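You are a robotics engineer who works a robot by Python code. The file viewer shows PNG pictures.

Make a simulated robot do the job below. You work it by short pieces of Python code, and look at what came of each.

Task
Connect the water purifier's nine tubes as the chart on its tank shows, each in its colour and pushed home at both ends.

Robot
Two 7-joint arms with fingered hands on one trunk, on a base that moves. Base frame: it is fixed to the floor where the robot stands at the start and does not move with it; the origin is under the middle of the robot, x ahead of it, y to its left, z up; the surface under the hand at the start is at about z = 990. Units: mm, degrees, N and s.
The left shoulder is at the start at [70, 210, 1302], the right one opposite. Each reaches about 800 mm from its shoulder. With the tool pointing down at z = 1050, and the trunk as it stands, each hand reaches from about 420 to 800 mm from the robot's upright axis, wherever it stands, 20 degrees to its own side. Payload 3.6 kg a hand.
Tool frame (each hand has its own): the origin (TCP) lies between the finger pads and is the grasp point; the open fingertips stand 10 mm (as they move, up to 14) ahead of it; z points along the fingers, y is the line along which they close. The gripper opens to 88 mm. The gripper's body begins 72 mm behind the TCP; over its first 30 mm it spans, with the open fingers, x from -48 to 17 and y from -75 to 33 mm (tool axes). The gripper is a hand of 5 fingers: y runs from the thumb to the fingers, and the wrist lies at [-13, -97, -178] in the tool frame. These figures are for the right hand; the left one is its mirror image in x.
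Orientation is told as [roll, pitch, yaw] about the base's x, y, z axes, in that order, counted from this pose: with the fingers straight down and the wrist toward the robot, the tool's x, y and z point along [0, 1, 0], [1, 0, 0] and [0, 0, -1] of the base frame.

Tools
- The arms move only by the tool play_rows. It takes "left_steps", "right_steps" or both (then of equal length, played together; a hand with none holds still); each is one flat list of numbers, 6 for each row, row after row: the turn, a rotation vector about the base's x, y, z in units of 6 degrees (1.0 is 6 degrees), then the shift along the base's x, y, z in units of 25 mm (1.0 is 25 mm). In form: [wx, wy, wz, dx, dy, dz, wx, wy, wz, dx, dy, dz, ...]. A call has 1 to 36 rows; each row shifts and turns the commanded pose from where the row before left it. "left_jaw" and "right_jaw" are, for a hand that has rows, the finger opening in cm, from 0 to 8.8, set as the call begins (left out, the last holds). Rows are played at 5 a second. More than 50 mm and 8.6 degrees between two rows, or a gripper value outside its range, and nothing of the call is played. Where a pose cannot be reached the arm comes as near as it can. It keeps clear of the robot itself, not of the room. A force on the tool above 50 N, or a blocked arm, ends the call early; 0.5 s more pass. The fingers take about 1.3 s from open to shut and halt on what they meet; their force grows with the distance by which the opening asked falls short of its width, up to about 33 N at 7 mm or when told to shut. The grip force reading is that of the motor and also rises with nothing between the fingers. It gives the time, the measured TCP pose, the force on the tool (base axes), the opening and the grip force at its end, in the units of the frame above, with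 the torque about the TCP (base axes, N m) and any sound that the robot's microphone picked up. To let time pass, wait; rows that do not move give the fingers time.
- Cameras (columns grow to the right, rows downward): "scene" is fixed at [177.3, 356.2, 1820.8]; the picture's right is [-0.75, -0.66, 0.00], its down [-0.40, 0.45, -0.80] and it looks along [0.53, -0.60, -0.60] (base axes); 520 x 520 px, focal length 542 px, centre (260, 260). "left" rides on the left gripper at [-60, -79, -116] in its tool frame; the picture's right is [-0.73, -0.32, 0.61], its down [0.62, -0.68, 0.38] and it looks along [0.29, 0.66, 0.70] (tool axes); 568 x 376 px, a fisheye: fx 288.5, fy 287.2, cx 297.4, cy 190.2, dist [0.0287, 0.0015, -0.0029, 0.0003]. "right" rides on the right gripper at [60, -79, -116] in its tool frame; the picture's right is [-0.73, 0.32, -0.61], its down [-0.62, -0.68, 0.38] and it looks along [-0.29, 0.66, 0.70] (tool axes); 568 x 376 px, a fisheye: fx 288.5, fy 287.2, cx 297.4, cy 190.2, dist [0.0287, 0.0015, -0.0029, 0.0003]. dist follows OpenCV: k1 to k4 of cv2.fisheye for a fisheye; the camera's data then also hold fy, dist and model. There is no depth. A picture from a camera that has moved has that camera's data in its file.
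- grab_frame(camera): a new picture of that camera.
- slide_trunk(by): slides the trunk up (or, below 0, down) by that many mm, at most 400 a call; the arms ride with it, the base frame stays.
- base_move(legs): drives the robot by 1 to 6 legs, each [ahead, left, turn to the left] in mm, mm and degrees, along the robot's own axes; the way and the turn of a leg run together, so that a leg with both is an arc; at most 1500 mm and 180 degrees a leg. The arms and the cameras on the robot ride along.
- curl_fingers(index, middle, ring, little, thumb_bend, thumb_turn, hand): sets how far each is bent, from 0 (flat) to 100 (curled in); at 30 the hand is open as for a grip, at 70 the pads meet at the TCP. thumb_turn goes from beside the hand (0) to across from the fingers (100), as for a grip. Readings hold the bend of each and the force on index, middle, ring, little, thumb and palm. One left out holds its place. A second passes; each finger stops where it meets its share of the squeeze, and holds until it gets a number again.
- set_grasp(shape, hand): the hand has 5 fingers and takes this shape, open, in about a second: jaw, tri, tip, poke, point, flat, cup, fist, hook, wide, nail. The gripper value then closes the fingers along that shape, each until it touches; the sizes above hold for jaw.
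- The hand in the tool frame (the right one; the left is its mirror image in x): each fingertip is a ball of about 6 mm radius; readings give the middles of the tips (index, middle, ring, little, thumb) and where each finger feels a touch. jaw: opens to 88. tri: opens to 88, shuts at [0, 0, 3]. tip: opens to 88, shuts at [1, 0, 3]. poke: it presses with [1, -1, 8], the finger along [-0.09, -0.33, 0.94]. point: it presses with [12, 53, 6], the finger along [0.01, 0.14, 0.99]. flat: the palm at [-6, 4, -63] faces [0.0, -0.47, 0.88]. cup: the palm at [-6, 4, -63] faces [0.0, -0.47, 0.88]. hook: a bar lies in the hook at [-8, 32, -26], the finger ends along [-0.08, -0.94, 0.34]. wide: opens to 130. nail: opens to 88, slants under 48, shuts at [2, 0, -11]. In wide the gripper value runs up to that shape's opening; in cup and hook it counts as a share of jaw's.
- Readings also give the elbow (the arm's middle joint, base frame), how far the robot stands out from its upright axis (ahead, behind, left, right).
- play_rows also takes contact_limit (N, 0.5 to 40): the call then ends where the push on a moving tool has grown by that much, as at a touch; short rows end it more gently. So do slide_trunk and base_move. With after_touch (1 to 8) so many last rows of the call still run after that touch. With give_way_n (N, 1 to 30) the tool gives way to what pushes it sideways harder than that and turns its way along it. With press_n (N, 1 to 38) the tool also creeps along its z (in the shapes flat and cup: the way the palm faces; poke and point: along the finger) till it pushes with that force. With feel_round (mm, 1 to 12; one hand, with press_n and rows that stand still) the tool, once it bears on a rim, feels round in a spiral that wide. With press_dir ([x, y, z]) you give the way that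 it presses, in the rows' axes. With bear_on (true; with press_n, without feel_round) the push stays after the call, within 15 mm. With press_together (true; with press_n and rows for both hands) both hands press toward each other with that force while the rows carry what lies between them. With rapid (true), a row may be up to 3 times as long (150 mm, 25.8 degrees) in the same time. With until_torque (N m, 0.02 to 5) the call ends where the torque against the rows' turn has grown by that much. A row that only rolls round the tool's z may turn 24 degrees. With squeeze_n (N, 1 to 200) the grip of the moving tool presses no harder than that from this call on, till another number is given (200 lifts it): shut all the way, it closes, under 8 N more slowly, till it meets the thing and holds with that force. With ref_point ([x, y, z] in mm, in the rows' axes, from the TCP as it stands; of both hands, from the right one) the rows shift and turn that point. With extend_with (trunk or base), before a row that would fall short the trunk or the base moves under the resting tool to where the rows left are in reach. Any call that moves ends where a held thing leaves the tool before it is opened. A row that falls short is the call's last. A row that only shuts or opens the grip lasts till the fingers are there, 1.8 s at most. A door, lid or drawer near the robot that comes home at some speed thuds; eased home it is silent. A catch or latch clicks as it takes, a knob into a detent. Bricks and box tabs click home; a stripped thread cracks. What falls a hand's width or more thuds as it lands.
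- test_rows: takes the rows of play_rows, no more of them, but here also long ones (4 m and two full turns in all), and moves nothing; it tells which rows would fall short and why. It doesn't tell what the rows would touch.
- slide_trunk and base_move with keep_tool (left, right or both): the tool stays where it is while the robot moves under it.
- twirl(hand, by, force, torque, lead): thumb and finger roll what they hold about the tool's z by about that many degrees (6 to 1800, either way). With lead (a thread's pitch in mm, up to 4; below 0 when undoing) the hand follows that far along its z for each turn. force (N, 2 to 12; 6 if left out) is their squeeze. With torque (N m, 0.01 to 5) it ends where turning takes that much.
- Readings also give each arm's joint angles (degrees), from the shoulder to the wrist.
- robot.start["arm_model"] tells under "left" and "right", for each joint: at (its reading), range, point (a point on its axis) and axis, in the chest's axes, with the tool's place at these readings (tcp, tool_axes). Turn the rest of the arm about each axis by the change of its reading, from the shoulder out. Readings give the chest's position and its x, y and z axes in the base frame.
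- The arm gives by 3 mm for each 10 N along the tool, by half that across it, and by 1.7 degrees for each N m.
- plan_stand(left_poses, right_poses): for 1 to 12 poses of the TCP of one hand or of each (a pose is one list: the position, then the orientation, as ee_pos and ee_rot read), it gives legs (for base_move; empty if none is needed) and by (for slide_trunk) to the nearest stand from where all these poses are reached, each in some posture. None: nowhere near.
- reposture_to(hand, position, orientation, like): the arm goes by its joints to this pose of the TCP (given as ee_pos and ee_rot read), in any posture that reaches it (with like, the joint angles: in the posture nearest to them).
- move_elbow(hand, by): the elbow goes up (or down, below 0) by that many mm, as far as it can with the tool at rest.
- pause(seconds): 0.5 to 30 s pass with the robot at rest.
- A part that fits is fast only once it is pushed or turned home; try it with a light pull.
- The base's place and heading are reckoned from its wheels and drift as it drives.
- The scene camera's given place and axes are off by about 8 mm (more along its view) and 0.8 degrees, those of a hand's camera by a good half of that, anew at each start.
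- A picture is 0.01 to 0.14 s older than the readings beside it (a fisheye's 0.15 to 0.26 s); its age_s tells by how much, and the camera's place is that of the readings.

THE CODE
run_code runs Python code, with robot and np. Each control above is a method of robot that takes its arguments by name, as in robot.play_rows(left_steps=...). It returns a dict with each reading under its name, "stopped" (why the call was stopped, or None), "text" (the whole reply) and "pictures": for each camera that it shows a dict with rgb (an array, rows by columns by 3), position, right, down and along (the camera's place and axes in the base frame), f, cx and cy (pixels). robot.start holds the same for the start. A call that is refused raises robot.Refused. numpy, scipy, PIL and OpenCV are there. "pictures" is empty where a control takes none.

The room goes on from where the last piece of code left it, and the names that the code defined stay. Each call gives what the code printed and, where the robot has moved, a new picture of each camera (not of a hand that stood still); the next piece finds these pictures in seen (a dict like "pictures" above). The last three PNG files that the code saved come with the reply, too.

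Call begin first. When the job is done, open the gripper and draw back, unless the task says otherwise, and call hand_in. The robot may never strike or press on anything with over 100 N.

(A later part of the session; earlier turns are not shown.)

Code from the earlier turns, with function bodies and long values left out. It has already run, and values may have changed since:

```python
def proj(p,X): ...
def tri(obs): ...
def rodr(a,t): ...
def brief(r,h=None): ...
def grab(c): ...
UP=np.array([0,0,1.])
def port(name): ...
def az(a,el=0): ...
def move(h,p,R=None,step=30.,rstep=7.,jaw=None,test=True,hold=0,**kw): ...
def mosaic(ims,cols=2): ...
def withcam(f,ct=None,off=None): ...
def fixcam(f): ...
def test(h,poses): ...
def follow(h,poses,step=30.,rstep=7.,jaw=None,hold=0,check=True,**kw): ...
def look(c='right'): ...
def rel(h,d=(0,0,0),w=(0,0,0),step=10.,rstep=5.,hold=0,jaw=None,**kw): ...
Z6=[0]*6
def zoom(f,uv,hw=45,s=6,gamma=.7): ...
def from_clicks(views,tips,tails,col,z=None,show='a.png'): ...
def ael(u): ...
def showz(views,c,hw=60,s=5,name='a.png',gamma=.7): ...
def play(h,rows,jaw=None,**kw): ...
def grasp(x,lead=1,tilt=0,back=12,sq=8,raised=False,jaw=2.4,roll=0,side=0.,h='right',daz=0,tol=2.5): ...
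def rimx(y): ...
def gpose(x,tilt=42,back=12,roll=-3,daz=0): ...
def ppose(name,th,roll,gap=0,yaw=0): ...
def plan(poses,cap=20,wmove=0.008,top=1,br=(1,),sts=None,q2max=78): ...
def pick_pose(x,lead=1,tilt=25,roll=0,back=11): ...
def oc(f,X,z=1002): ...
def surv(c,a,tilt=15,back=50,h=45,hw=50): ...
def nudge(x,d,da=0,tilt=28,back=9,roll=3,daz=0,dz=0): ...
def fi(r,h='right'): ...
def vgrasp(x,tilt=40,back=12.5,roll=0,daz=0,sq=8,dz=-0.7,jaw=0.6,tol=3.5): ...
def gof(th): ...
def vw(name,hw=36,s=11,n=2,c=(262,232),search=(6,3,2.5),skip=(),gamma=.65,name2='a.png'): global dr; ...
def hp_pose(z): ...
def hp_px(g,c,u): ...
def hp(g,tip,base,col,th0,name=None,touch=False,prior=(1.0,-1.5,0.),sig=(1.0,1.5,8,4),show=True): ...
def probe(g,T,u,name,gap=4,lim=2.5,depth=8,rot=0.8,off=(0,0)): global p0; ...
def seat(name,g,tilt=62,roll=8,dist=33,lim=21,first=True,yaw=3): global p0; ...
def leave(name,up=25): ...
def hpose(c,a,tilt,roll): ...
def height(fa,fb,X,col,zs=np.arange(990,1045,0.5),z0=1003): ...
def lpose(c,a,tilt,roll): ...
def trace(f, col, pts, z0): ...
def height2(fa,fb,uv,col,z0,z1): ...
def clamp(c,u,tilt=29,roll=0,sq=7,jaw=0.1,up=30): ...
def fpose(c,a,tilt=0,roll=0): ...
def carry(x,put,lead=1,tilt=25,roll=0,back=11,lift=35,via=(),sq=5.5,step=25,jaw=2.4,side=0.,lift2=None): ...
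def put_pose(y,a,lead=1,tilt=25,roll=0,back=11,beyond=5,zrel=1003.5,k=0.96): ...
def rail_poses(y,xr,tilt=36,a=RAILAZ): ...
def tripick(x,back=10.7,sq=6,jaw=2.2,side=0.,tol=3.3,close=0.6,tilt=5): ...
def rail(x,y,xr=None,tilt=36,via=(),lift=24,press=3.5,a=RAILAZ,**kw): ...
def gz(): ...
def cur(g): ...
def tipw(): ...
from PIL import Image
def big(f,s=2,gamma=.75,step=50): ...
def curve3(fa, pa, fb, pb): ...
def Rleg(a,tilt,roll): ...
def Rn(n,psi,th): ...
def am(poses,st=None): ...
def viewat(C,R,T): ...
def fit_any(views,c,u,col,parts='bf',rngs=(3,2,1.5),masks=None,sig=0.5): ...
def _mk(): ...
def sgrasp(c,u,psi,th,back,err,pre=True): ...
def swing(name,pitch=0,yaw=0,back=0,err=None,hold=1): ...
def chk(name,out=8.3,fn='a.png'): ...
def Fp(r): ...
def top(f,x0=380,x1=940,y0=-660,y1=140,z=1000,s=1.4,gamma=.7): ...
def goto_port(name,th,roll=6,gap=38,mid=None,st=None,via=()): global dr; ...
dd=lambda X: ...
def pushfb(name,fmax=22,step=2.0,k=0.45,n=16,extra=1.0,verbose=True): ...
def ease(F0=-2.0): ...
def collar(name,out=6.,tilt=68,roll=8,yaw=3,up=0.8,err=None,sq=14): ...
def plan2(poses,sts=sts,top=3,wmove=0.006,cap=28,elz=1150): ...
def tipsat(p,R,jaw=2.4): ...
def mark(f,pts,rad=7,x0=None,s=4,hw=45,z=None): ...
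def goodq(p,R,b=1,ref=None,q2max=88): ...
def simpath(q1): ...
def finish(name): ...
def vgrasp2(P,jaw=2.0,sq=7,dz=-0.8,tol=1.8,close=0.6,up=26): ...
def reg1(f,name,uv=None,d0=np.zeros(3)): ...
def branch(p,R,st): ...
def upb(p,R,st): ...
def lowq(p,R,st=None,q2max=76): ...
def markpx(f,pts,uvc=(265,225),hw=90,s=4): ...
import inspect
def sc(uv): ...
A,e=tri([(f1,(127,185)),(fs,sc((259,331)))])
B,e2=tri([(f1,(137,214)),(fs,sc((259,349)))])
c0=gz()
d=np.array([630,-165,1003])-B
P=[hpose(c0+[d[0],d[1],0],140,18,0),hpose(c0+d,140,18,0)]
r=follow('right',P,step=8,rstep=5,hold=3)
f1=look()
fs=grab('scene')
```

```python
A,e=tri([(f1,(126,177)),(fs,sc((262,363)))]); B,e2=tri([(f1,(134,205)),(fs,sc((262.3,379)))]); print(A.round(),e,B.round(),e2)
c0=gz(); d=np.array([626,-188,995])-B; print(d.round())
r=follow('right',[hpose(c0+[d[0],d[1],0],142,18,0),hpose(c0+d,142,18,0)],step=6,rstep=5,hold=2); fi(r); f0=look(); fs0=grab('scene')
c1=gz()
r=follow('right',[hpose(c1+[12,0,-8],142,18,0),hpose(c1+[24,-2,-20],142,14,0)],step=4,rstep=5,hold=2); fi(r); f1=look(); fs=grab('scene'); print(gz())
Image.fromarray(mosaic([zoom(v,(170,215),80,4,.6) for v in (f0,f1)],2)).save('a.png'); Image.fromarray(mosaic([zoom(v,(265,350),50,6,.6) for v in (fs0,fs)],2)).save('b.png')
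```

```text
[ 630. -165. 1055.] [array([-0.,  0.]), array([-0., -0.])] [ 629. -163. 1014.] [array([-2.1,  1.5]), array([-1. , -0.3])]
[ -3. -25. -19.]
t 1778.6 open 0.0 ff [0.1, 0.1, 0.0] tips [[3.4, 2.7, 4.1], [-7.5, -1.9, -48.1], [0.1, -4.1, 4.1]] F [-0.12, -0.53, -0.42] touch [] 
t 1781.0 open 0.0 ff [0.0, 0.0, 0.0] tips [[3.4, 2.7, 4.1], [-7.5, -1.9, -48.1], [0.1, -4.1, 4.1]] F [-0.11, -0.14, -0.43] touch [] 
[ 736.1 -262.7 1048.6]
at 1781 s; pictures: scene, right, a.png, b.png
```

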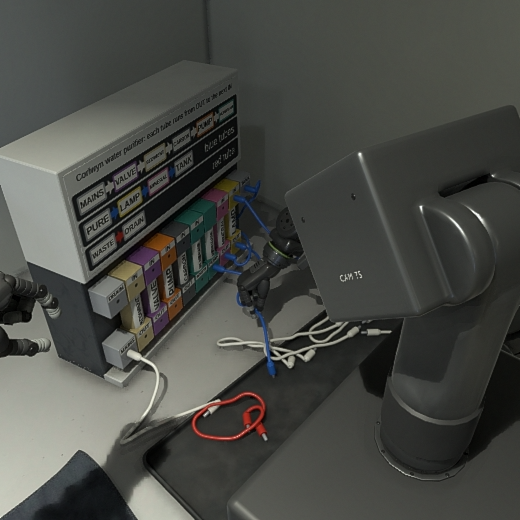

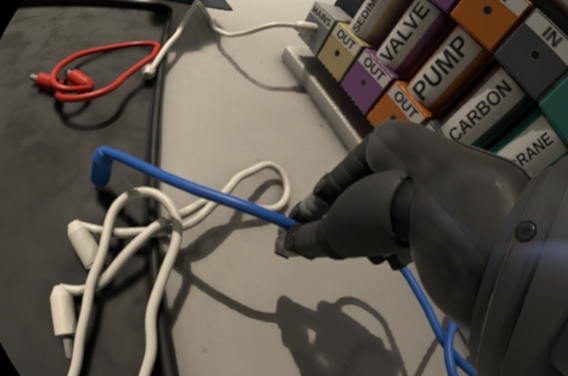

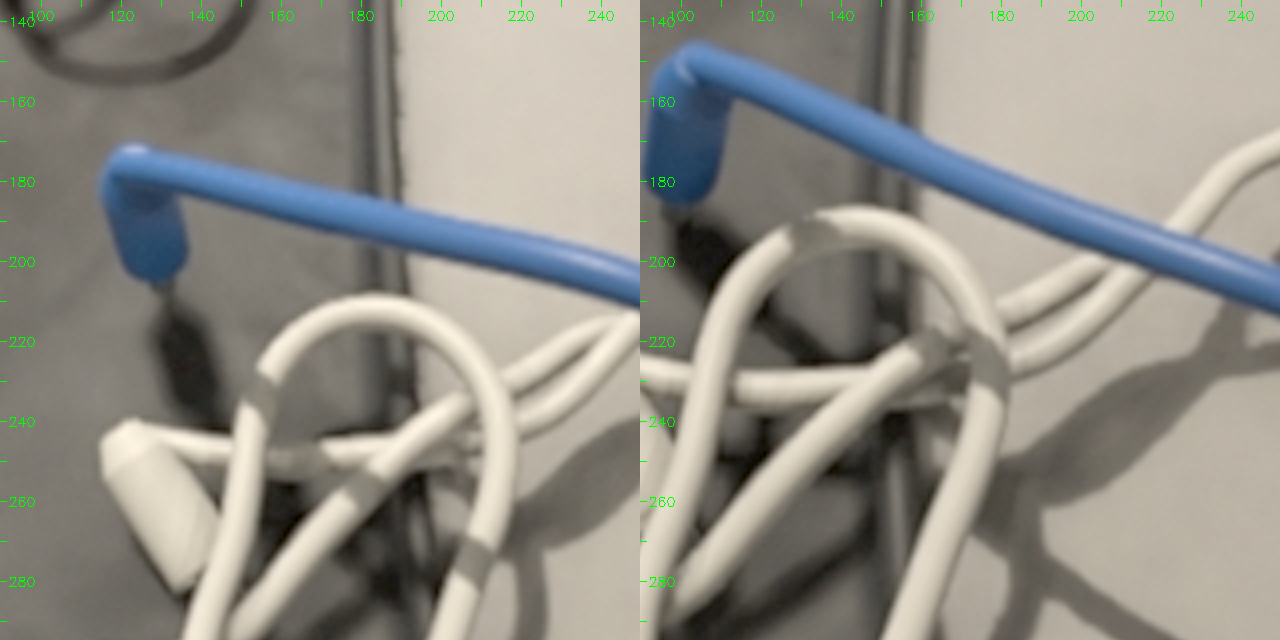

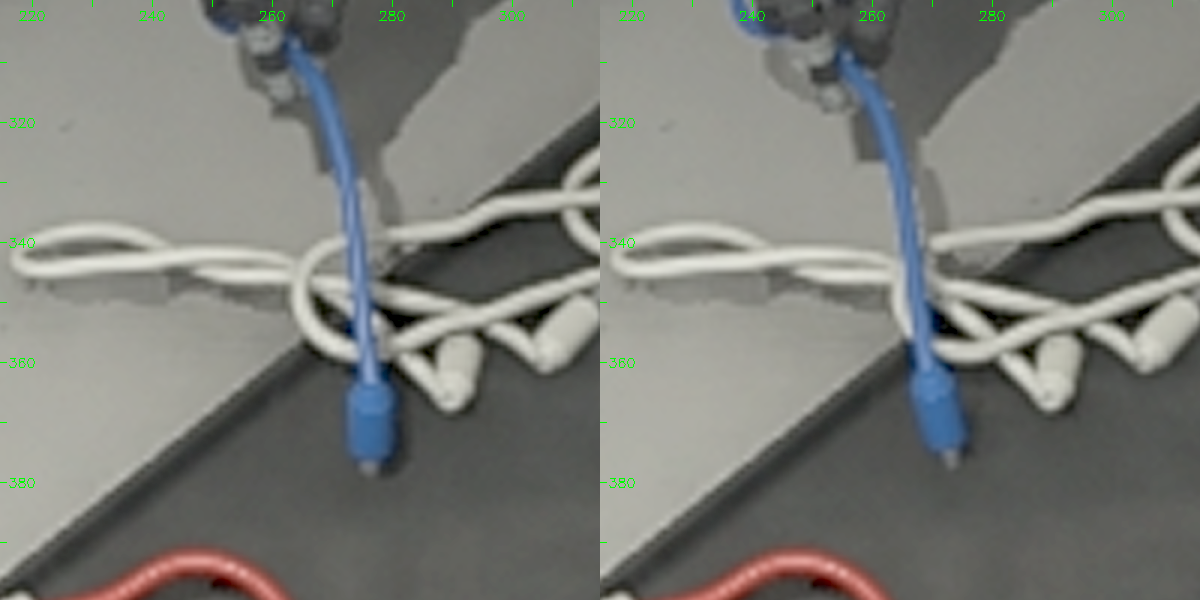

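```python
A,e=tri([(f1,(103,150)),(fs,sc((269,360)))]); B,e2=tri([(f1,(99,189)),(fs,sc((273.3,376.5)))]); print(A.round(),e,B.round(),e2)
c1=gz()
r=follow('right',[hpose(c1+[0,4,-22],142,5,0)],step=3,rstep=3,hold=2); fi(r); f0=look(); fs0=grab('scene'); print(gz())
Image.fromarray(big(f0)).save('a.png'); Image.fromarray(zoom(fs0,(255,335),60,8,.6)).save('b.png')
```

```text
[ 637. -194. 1035.] [array([-0.1,  0. ]), array([-0., -0.])] [ 628. -196.  993.] [array([-1.5,  0.9]), array([-0.6, -0.2])]
t 1783.2 open 0.0 ff [0.0, 0.0, 0.0] tips [[3.4, 2.7, 4.1], [-7.5, -1.9, -48.1], [0.1, -4.1, 4.1]] F [0.17, 0.05, -0.51] touch [] 
[ 736.1 -258.8 1026.2]
at 1783 s; pictures: scene, right, a.png, b.png
```

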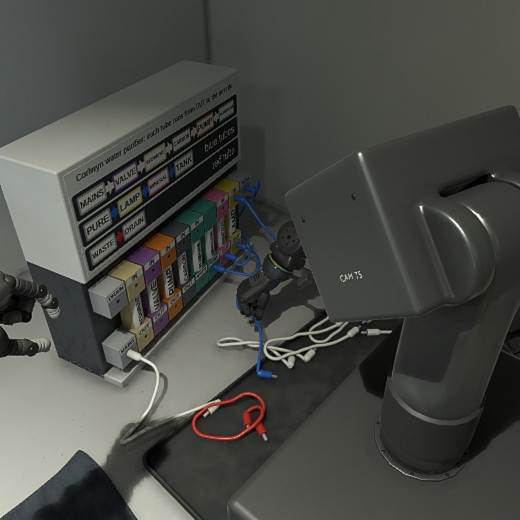

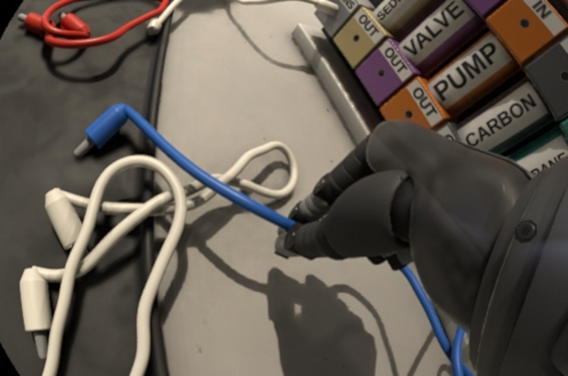

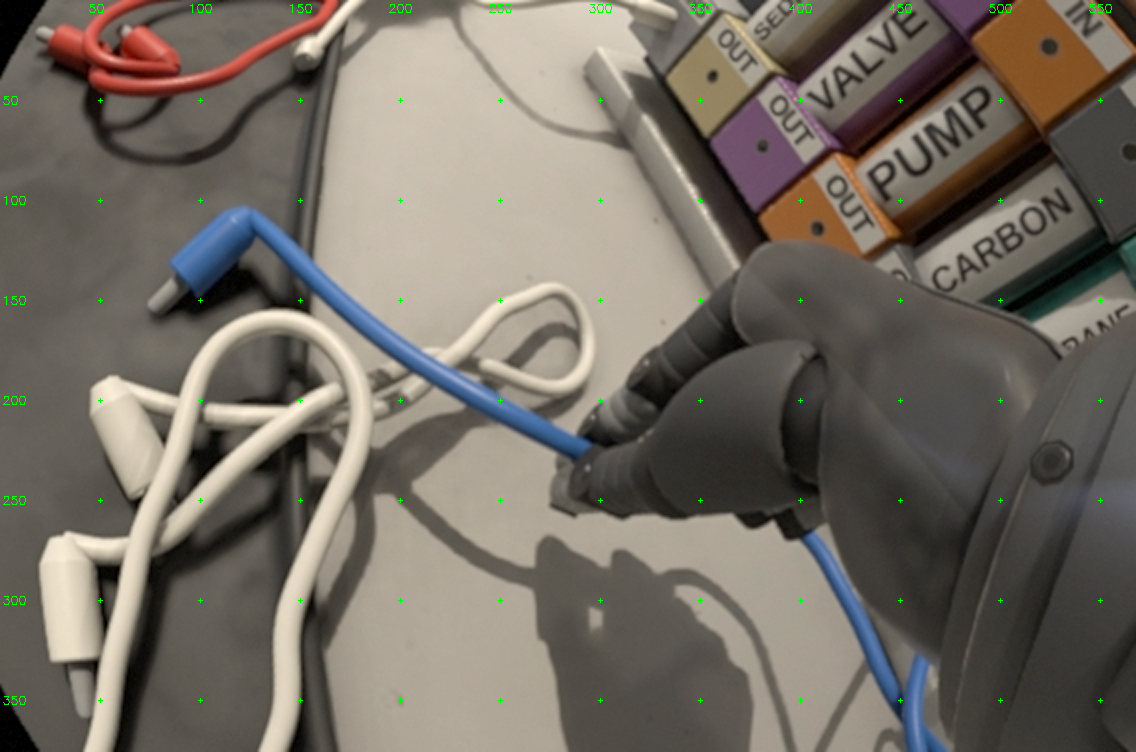

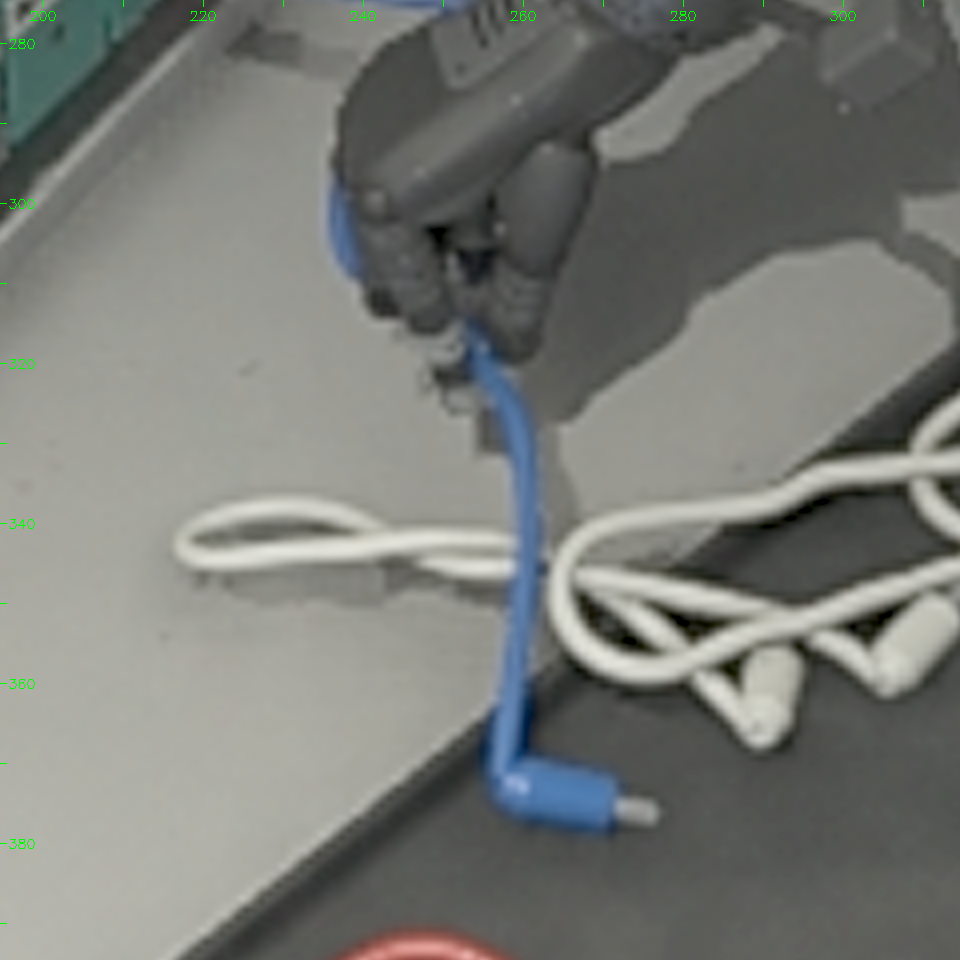

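```python
A,e=tri([(f0,(123,107)),(fs0,sc((258,373)))]); B,e2=tri([(f0,(76,154)),(fs0,sc((277,376)))]); print(A.round(),e,B.round(),e2,ael((B-A)/np.linalg.norm(B-A)))
c1=gz()
r=follow('right',[hpose(c1+[3,-10,0],142,5,0),hpose(c1+[9,-20,0],142,5,0)],step=3,rstep=3,hold=2); fi(r); f0=look(); fs0=grab('scene'); print(gz())
Image.fromarray(big(f0)).save('a.png'); Image.fromarray(zoom(fs0,(255,335),60,8,.6)).save('b.png')
```

```text
[ 647. -172. 1009.] [array([-2.1,  0.8]), array([-0.6, -0.3])] [ 622. -199.  996.] [array([-2.4,  1.2]), array([-0.8, -0.2])] (np.float64(-133.09676794123098), np.float64(-19.281448052466974))
t 1785.3 open 0.0 ff [0.0, 0.1, 0.0] tips [[3.4, 2.7, 4.1], [-7.5, -1.9, -48.1], [0.1, -4.1, 4.1]] F [0.08, 0.08, -0.55] touch [] 
[ 745.2 -279.2 1026.4]
at 1785 s; pictures: scene, right, a.png, b.png
```

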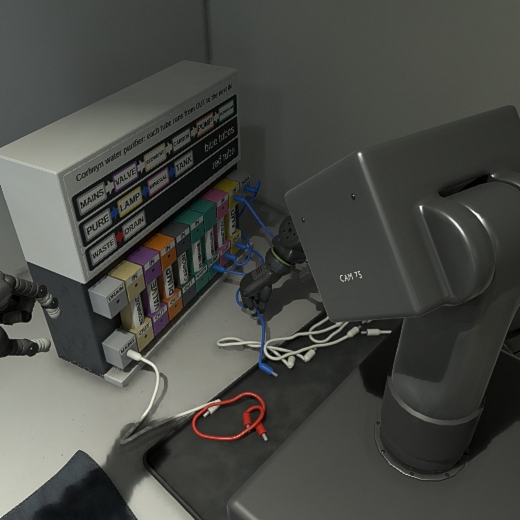

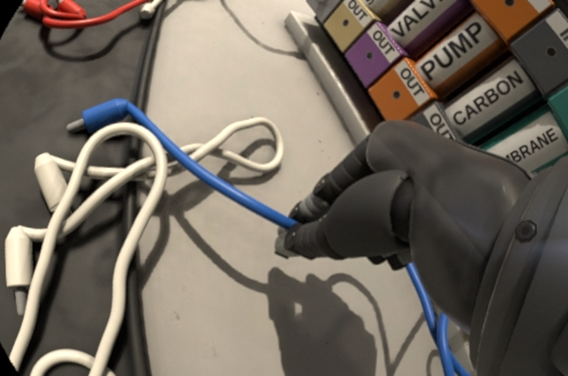

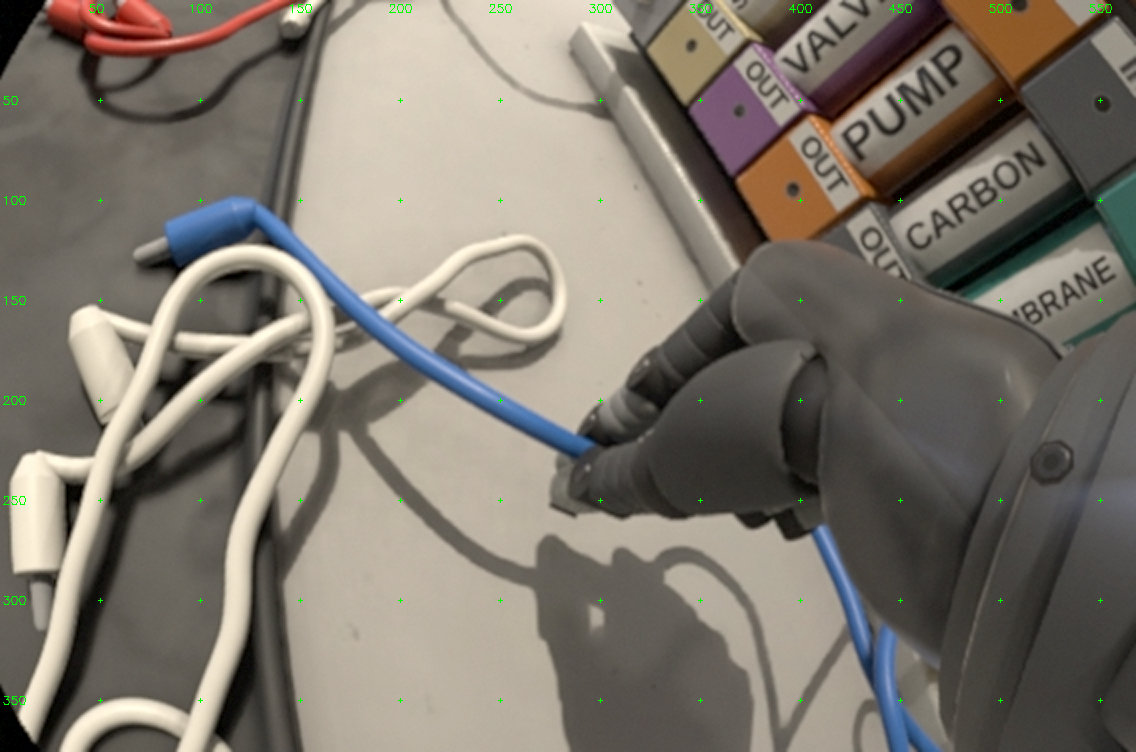

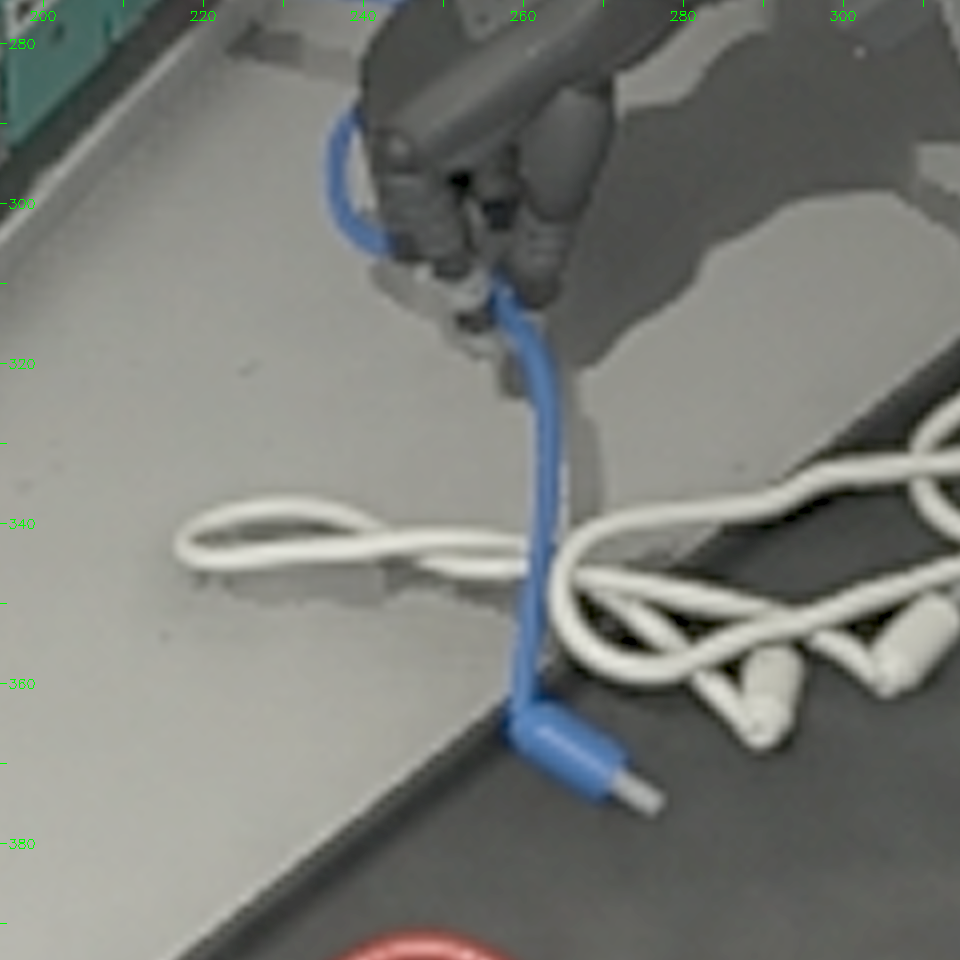

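```python
r=rel('right',(0,0,-10),step=3,hold=1)
r=play('right',[Z6]*3,jaw=0.7,squeeze_n=200); r=play('right',[Z6]*4,jaw=2.0); f0=look(); fi(r)
r=rel('right',(0,0,40),step=8,hold=3); f1=look(); fs=grab('scene')
Image.fromarray(mosaic([big(f0,1.2),big(f1,1.2)],2)).save('a.png'); Image.fromarray(zoom(fs,(255,320),75,6,.6)).save('b.png')
```

```text
t 1789.3 open 21.3 ff [0.0, 0.0, 0.0] tips [[-0.2, 16.6, 3.3], [-7.0, -2.8, -38.9], [-0.4, -17.4, 1.8]] F [0.03, 0.16, -0.09] touch []
at 1791 s; pictures: scene, right, a.png, b.png
```

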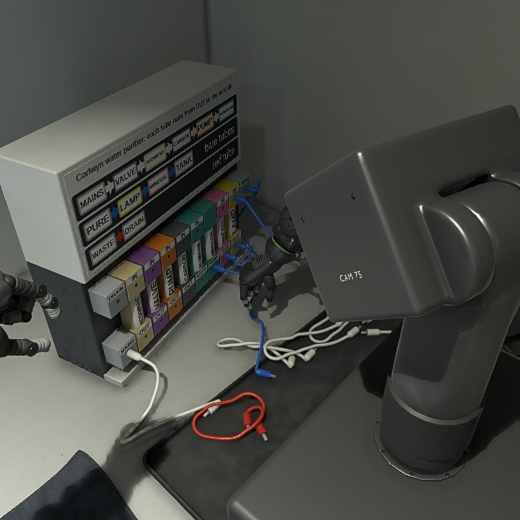

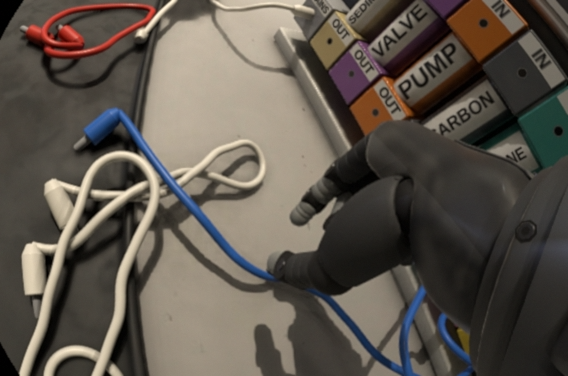

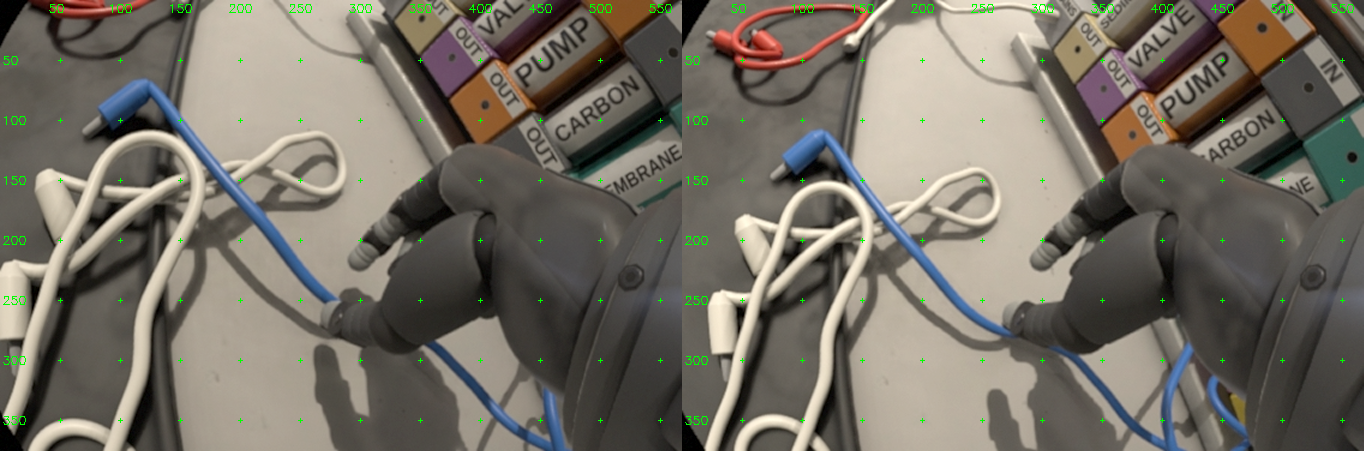

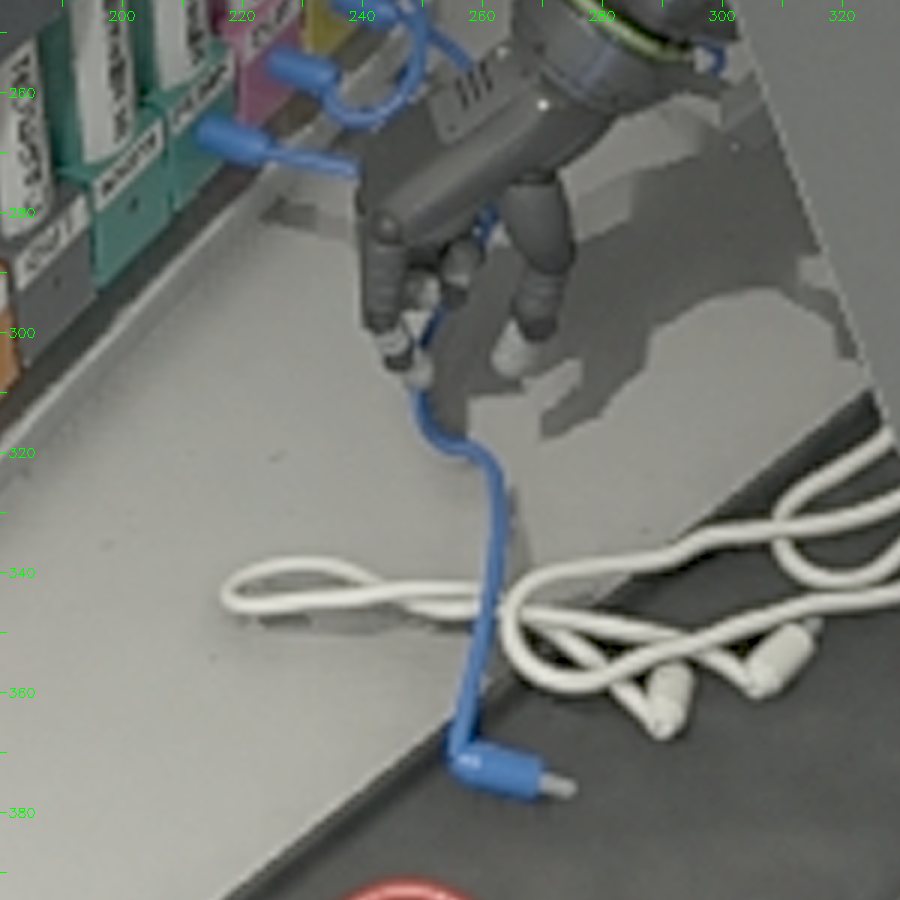

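```python
x=np.array([632,-188,1003,215,-15.])
for a in (215,200,185,170):
    x[3]=a; print('az',a); G=gpose(x,42,14,0); am([G]); s=plan2([G,(G[0]+UP*50,G[1])],top=2)
```

```text
az 215
[ 644. -179. 1009.] (-4, [88, 22, -151, 51, -19, 85, 63], [553, -221, 1352]) (-4, [88, 22, -151, 51, 161, -85, -117], [553, -221, 1352])
stand [200.  20.  15.] margin 4 now -6 [[85, 49, -129, 75, 139, -77, -97], [99, 49, -141, 82, 146, -76, -97]]
stand [200.  40.  15.] margin 2 now -6 [[84, 52, -128, 74, 137, -79, -99], [99, 52, -140, 81, 144, -78, -98]]
az 200
[ 646. -183. 1009.] (-1, [87, 28, -146, 52, -17, 82, 72], [541, -251, 1350]) (-1, [87, 28, -146, 52, 163, -82, -108], [541, -251, 1350])
stand [180.  20.  15.] margin 6 now -2 [[82, 52, -124, 70, 143, -75, -92], [96, 53, -137, 77, 150, -74, -91]]
stand [200.  40.  15.] margin 6 now -2 [[83, 57, -126, 75, 142, -73, -92], [100, 57, -141, 82, 148, -73, -92]]
az 185
[ 647. -187. 1009.] (5, [85, 37, -137, 56, -20, 76, 84], [520, -288, 1346]) (4, [83, 38, -131, 56, 155, -77, -94], [515, -293, 1339])
stand [200.  20.  15.] margin 12 now 3 [[85, 60, -129, 80, 148, -63, -85], [86, 67, -119, 87, 140, -69, -75]]
stand [160.  20.  15.] margin 10 now 3 [[79, 55, -120, 67, 148, -71, -85], [95, 57, -135, 74, 154, -70, -84]]
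az 170
[ 647. -191. 1009.] (13, [85, 44, -134, 63, -19, 67, 92], [497, -319, 1350]) (12, [79, 47, -121, 63, 151, -69, -82], [485, -329, 1334])
stand [200.  20.  15.] margin 21 now 8 [[63, 71, -98, 85, 136, -60, -69], [88, 74, -121, 91, 142, -59, -67]]
stand [180.  20.  15.] margin 19 now 8 [[63, 68, -96, 79, 137, -62, -69], [84, 71, -116, 86, 142, -62, -67]]
at 1791 s; pictures: none, as the robot has not moved
```

```python
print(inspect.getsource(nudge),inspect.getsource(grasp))
c=np.array([636,-186,1004.])
V=[]
for cc,a,t,ro in (((680,-235,1060),135,10,0),((650,-235,1060),85,10,0)):
    r=follow('right',[hpose(cc,a,t,ro)],hold=2); V.append(look())
showz(V,c,hw=50,s=6); brief(r,'right')
```

```text
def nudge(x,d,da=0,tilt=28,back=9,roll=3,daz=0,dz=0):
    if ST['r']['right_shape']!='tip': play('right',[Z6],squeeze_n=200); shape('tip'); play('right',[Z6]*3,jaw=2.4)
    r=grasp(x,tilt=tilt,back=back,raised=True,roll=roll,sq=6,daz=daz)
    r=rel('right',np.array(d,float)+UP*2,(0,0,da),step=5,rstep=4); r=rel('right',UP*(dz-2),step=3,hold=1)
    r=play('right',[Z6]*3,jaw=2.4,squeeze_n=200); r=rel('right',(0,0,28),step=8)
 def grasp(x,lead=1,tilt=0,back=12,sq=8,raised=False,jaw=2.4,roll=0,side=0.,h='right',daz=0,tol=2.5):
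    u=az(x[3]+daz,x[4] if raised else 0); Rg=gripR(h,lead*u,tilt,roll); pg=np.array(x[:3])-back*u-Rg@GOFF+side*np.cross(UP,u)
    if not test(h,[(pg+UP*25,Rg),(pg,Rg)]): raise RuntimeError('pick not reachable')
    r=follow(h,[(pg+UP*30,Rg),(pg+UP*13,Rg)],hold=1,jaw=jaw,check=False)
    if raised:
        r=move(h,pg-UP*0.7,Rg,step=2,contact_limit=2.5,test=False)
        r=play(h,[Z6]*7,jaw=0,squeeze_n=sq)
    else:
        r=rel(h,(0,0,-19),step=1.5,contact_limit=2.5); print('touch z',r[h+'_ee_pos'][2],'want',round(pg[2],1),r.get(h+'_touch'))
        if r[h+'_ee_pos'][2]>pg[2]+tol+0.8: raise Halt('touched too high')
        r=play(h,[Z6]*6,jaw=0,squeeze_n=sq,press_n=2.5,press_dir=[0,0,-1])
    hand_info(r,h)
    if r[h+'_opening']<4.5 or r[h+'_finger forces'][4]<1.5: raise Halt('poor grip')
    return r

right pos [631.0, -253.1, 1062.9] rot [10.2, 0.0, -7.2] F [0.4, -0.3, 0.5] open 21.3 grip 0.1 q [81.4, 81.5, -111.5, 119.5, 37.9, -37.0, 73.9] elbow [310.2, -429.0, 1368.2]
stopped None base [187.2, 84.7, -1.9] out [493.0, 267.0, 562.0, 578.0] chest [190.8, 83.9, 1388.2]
at 1794 s; pictures: scene, right, a.png
```

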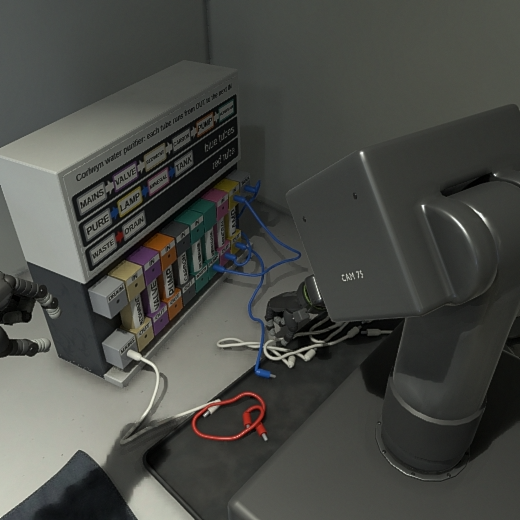

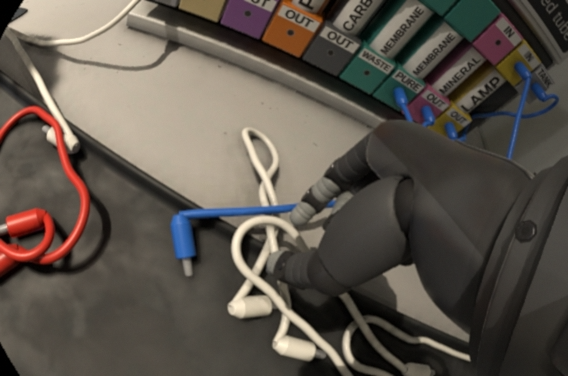

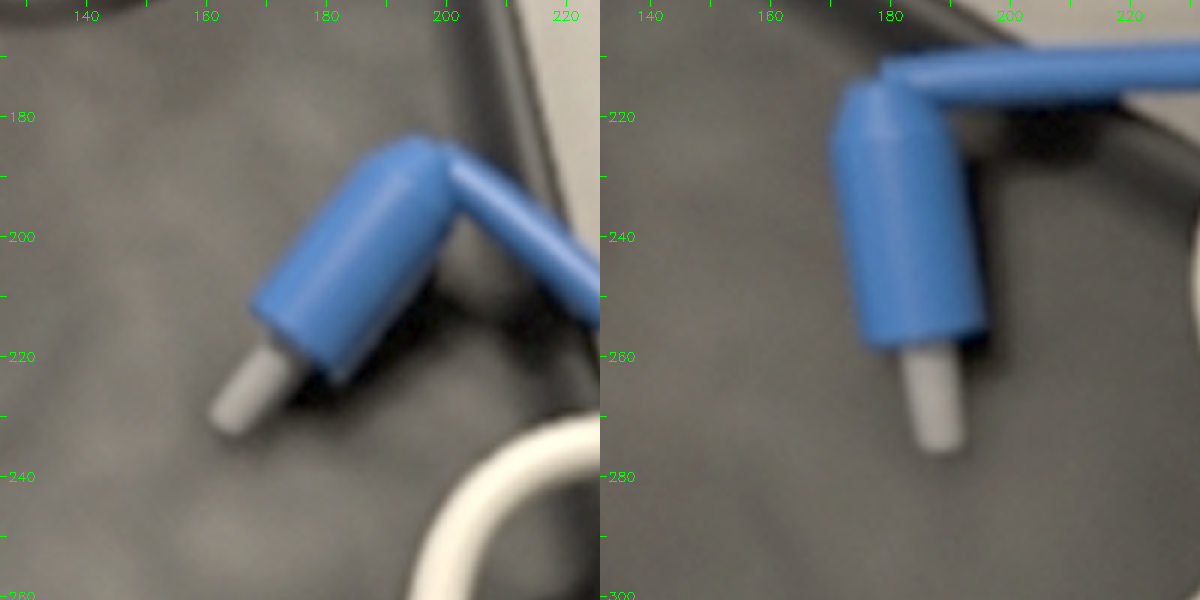

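```python
x=from_clicks(V,[(163,232),(188.5,276)],[(198,184.5),(179,214)],'b')
print(x[:3]-28*az(x[3],x[4]), rimx(-175))
Image.fromarray(top(V[0],x0=560,x1=780,y0=-320,y1=-60,z=1005,s=3.5)).save('b.png')
am([pick_pose(x,-1,5,0,11),pick_pose(x,1,0,0,11),pick_pose(np.r_[x[:3],172,0],-1,5,0,11)])
```

```text
len 41.1 plug [ 634.3 -189.1 1002.1 -140.8  -21.3] [46, 47] 0.34
[ 654.53 -172.59 1012.26] 669.0
[ 643. -182. 1005.] (6, [95, 45, -141, 117, -144, 73, -31], [496, -323, 1387]) (6, [95, 45, -141, 117, 36, -73, 149], [496, -323, 1387])
[ 643. -182. 1005.] (14, [87, 46, -127, 75, -41, 67, 56], [493, -325, 1359]) (14, [87, 46, -127, 75, 139, -67, -124], [493, -325, 1359])
[ 645. -191. 1005.] (3, [98, 30, -144, 102, -104, 76, -4], [540, -257, 1405]) (-3, [92, 35, -134, 102, 70, -84, 174], [528, -280, 1379])
at 1794 s; pictures: a.png, b.png
```

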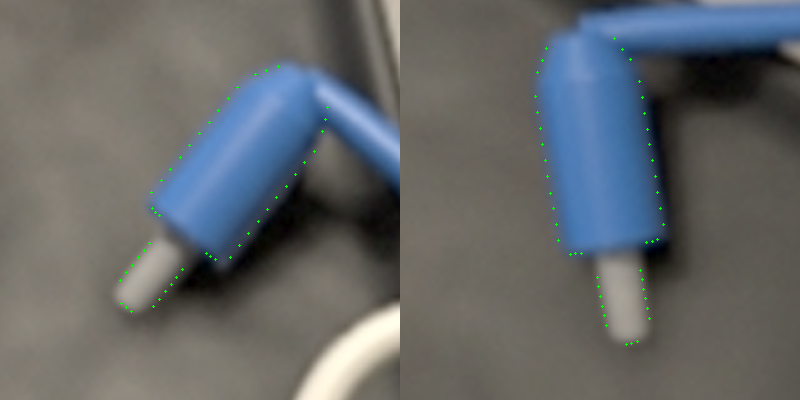

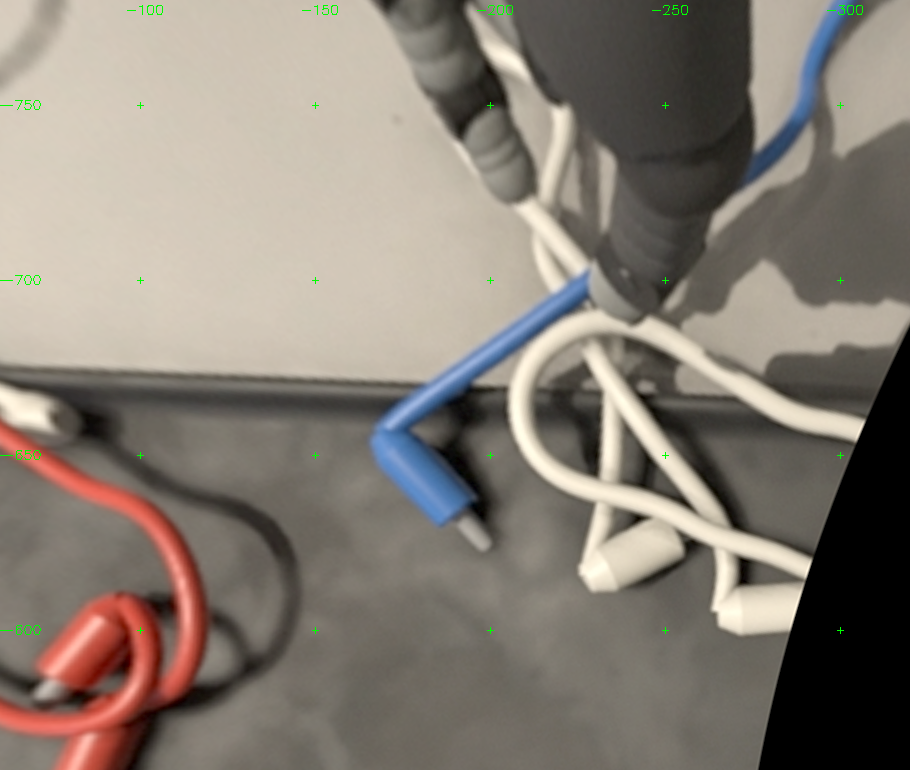

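```python
u=az(x[3],x[4]); cg=x[:3]-10*u; tail=x[:3]-28*u
p,R=hpose(cg,212,0,0); P=[hpose([670,-215,1055],150,5,0),(p+UP*30,R),(p+UP*13,R)]
print(test('right',P+[(p,R)]))
r=follow('right',P,hold=1,jaw=2.2); brief(r,'right')
r=move('right',p,R,step=2,contact_limit=2,test=False); print(gz(),cg.round(1)); f0=look()
r=play('right',[Z6]*6,jaw=0.4,squeeze_n=4); fi(r)
Q=[]
for da in (-17,-34,-52):
    c_=tail+rodr(UP,np.radians(da))@(cg-tail)+UP*1.5+np.array([0,3,0])*da/-52; Q.append(hpose(c_,212+da,0,0))
r=follow('right',Q,step=5,rstep=6,hold=1,check=False); r=rel('right',UP*-1.5,hold=1); fi(r); f1=look()
r=play('right',[Z6]*4,jaw=2.2,squeeze_n=200); r=rel('right',UP*30,step=8,hold=2); f2=look()
Image.fromarray(mosaic([zoom(v,(270,240),55,4,.65) for v in (f0,f1,f2)],3)).save('a.png')
```

```text
True
right pos [624.4, -200.2, 1022.2] rot [-0.2, -0.1, 120.0] F [0.0, 0.2, -0.2] open 22.9 grip 0.1 q [79.2, 54.4, -108.6, 81.7, 127.1, -69.4, -109.9] elbow [439.9, -368.7, 1338.9]
stopped None base [187.2, 84.7, -1.9] out [557.0, 267.0, 562.0, 513.0] chest [193.0, 84.1, 1384.5]
[ 641.6 -182.7 1005.8] [ 641.5 -183.2 1005.7]
t 1803.2 open 12.6 ff [3.5, 0.0, 3.4] tips [[0.3, 11.4, 3.2], [-7.5, -3.2, -45.8], [0.1, -12.3, 1.3]] F [-0.17, 0.3, 0.1] touch [[0.8, 8.0, 3.3], [0.7, -6.7, 3.4]] 
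t 1806.0 open 12.6 ff [3.6, 0.1, 3.6] tips [[0.3, 11.4, 3.2], [-7.5, -3.2, -45.8], [0.1, -12.3, 1.3]] F [0.5, -0.7, -0.6] touch [[0.5, 7.0, 2.6], [1.1, -7.4, 3.4]]
at 1809 s; pictures: scene, right, a.png
```

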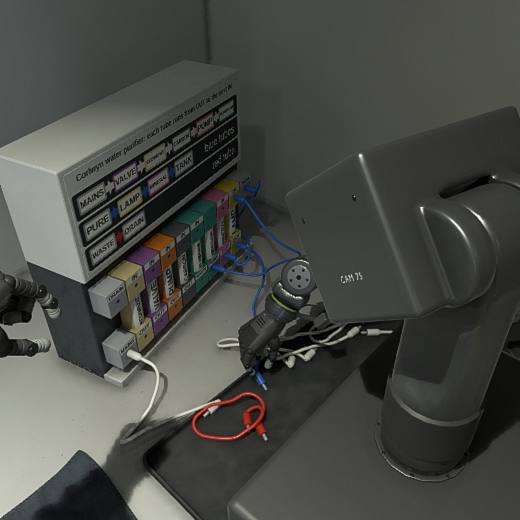

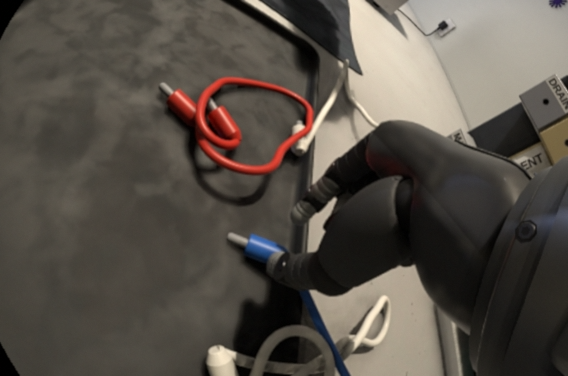

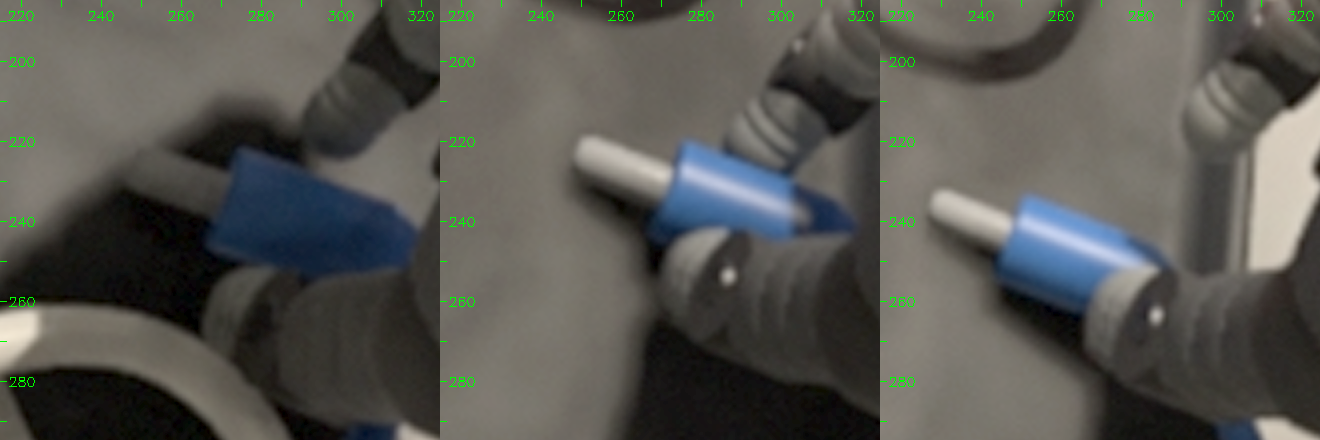

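```python
c=np.array([632,-162,1004.])
x0=np.r_[c,160,-18]
G=gpose(x0,42,14,0)
s=plan2([G,(G[0]+UP*60,G[1]),ppose('U7',42,6,38),ppose('U7',42,6,-5),collar('U7',6,err=(0,0,0))],top=4)
s=plan2([G,(G[0]+UP*60,G[1])],top=2)
am([G,(G[0]+UP*60,G[1]),ppose('U7',42,6,38),ppose('U7',42,6,-5),collar('U7',6,err=(0,0,0))])
```

```text
stand [200.  40.   0.] margin 24 now 17 [[63, 53, -91, 81, 126, -57, -56], [27, 29, -6, 89, -5, -56, 119]]
stand [180.  20.   0.] margin 24 now 17 [[65, 49, -93, 77, 127, -57, -55], [31, 18, 2, 85, -11, -54, 109]]
stand [160.  20.  15.] margin 24 now 17 [[68, 68, -103, 84, 139, -50, -63], [17, 33, 15, 92, -5, -56, 115]]
stand [180.  40.  15.] margin 23 now 17 [[65, 73, -100, 88, 138, -50, -64], [7, 54, 3, 95, 3, -56, 139]]
stand [200.  20.  15.] margin 28 now 17 [[34, 73, -62, 94, 121, -53, -52], [59, 80, -85, 102, 127, -53, -48]]
stand [200.  20.   0.] margin 27 now 17 [[65, 52, -94, 83, 126, -54, -54], [81, 55, -107, 90, 133, -53, -51]]
[ 646. -167. 1011.] (25, [79, 54, -116, 76, -35, 56, 109], [461, -352, 1337]) (23, [74, 55, -108, 76, 140, -58, -68], [454, -355, 1325])
[ 646. -167. 1071.] (24, [92, 57, -123, 83, -33, 57, 114], [453, -364, 1379]) (22, [86, 59, -115, 83, 142, -59, -63], [446, -368, 1366])
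[ 864. -370. 1191.] (31, [95, 60, -110, 78, -133, 50, -45], [441, -373, 1395]) (31, [95, 60, -110, 78, 47, -50, 135], [441, -373, 1395])
[ 906. -360. 1191.] (34, [94, 51, -111, 65, -127, 47, -49], [480, -341, 1395]) (34, [94, 51, -111, 65, 53, -47, 131], [480, -341, 1395])
[ 877. -365. 1192.] (-5, [66, -17, 80, 83, 169, 42, -160], [542, -58, 1272]) (32, [34, 49, -26, 83, 5, -49, 138], [405, -343, 1229])
at 1809 s; pictures: none, as the robot has not moved
```

```python
V=[]
for cc,a,t,ro in (((680,-195,1055),150,15,0),((650,-215,1055),100,10,0)):
    r=follow('right',[hpose(cc,a,t,ro)],hold=2); V.append(look())
showz(V,c,hw=50,s=6); brief(r,'right')
```

```text
right pos [631.6, -232.9, 1058.2] rot [10.1, -0.1, 8.2] F [-0.3, -0.4, -0.9] open 22.0 grip 0.0 q [90.2, 79.4, -120.7, 116.6, 51.5, -27.9, 51.6] elbow [322.0, -429.0, 1372.1]
stopped None base [187.2, 84.7, -1.9] out [494.0, 267.0, 561.0, 576.0] chest [190.3, 83.7, 1385.6]
at 1813 s; pictures: scene, right, a.png
```

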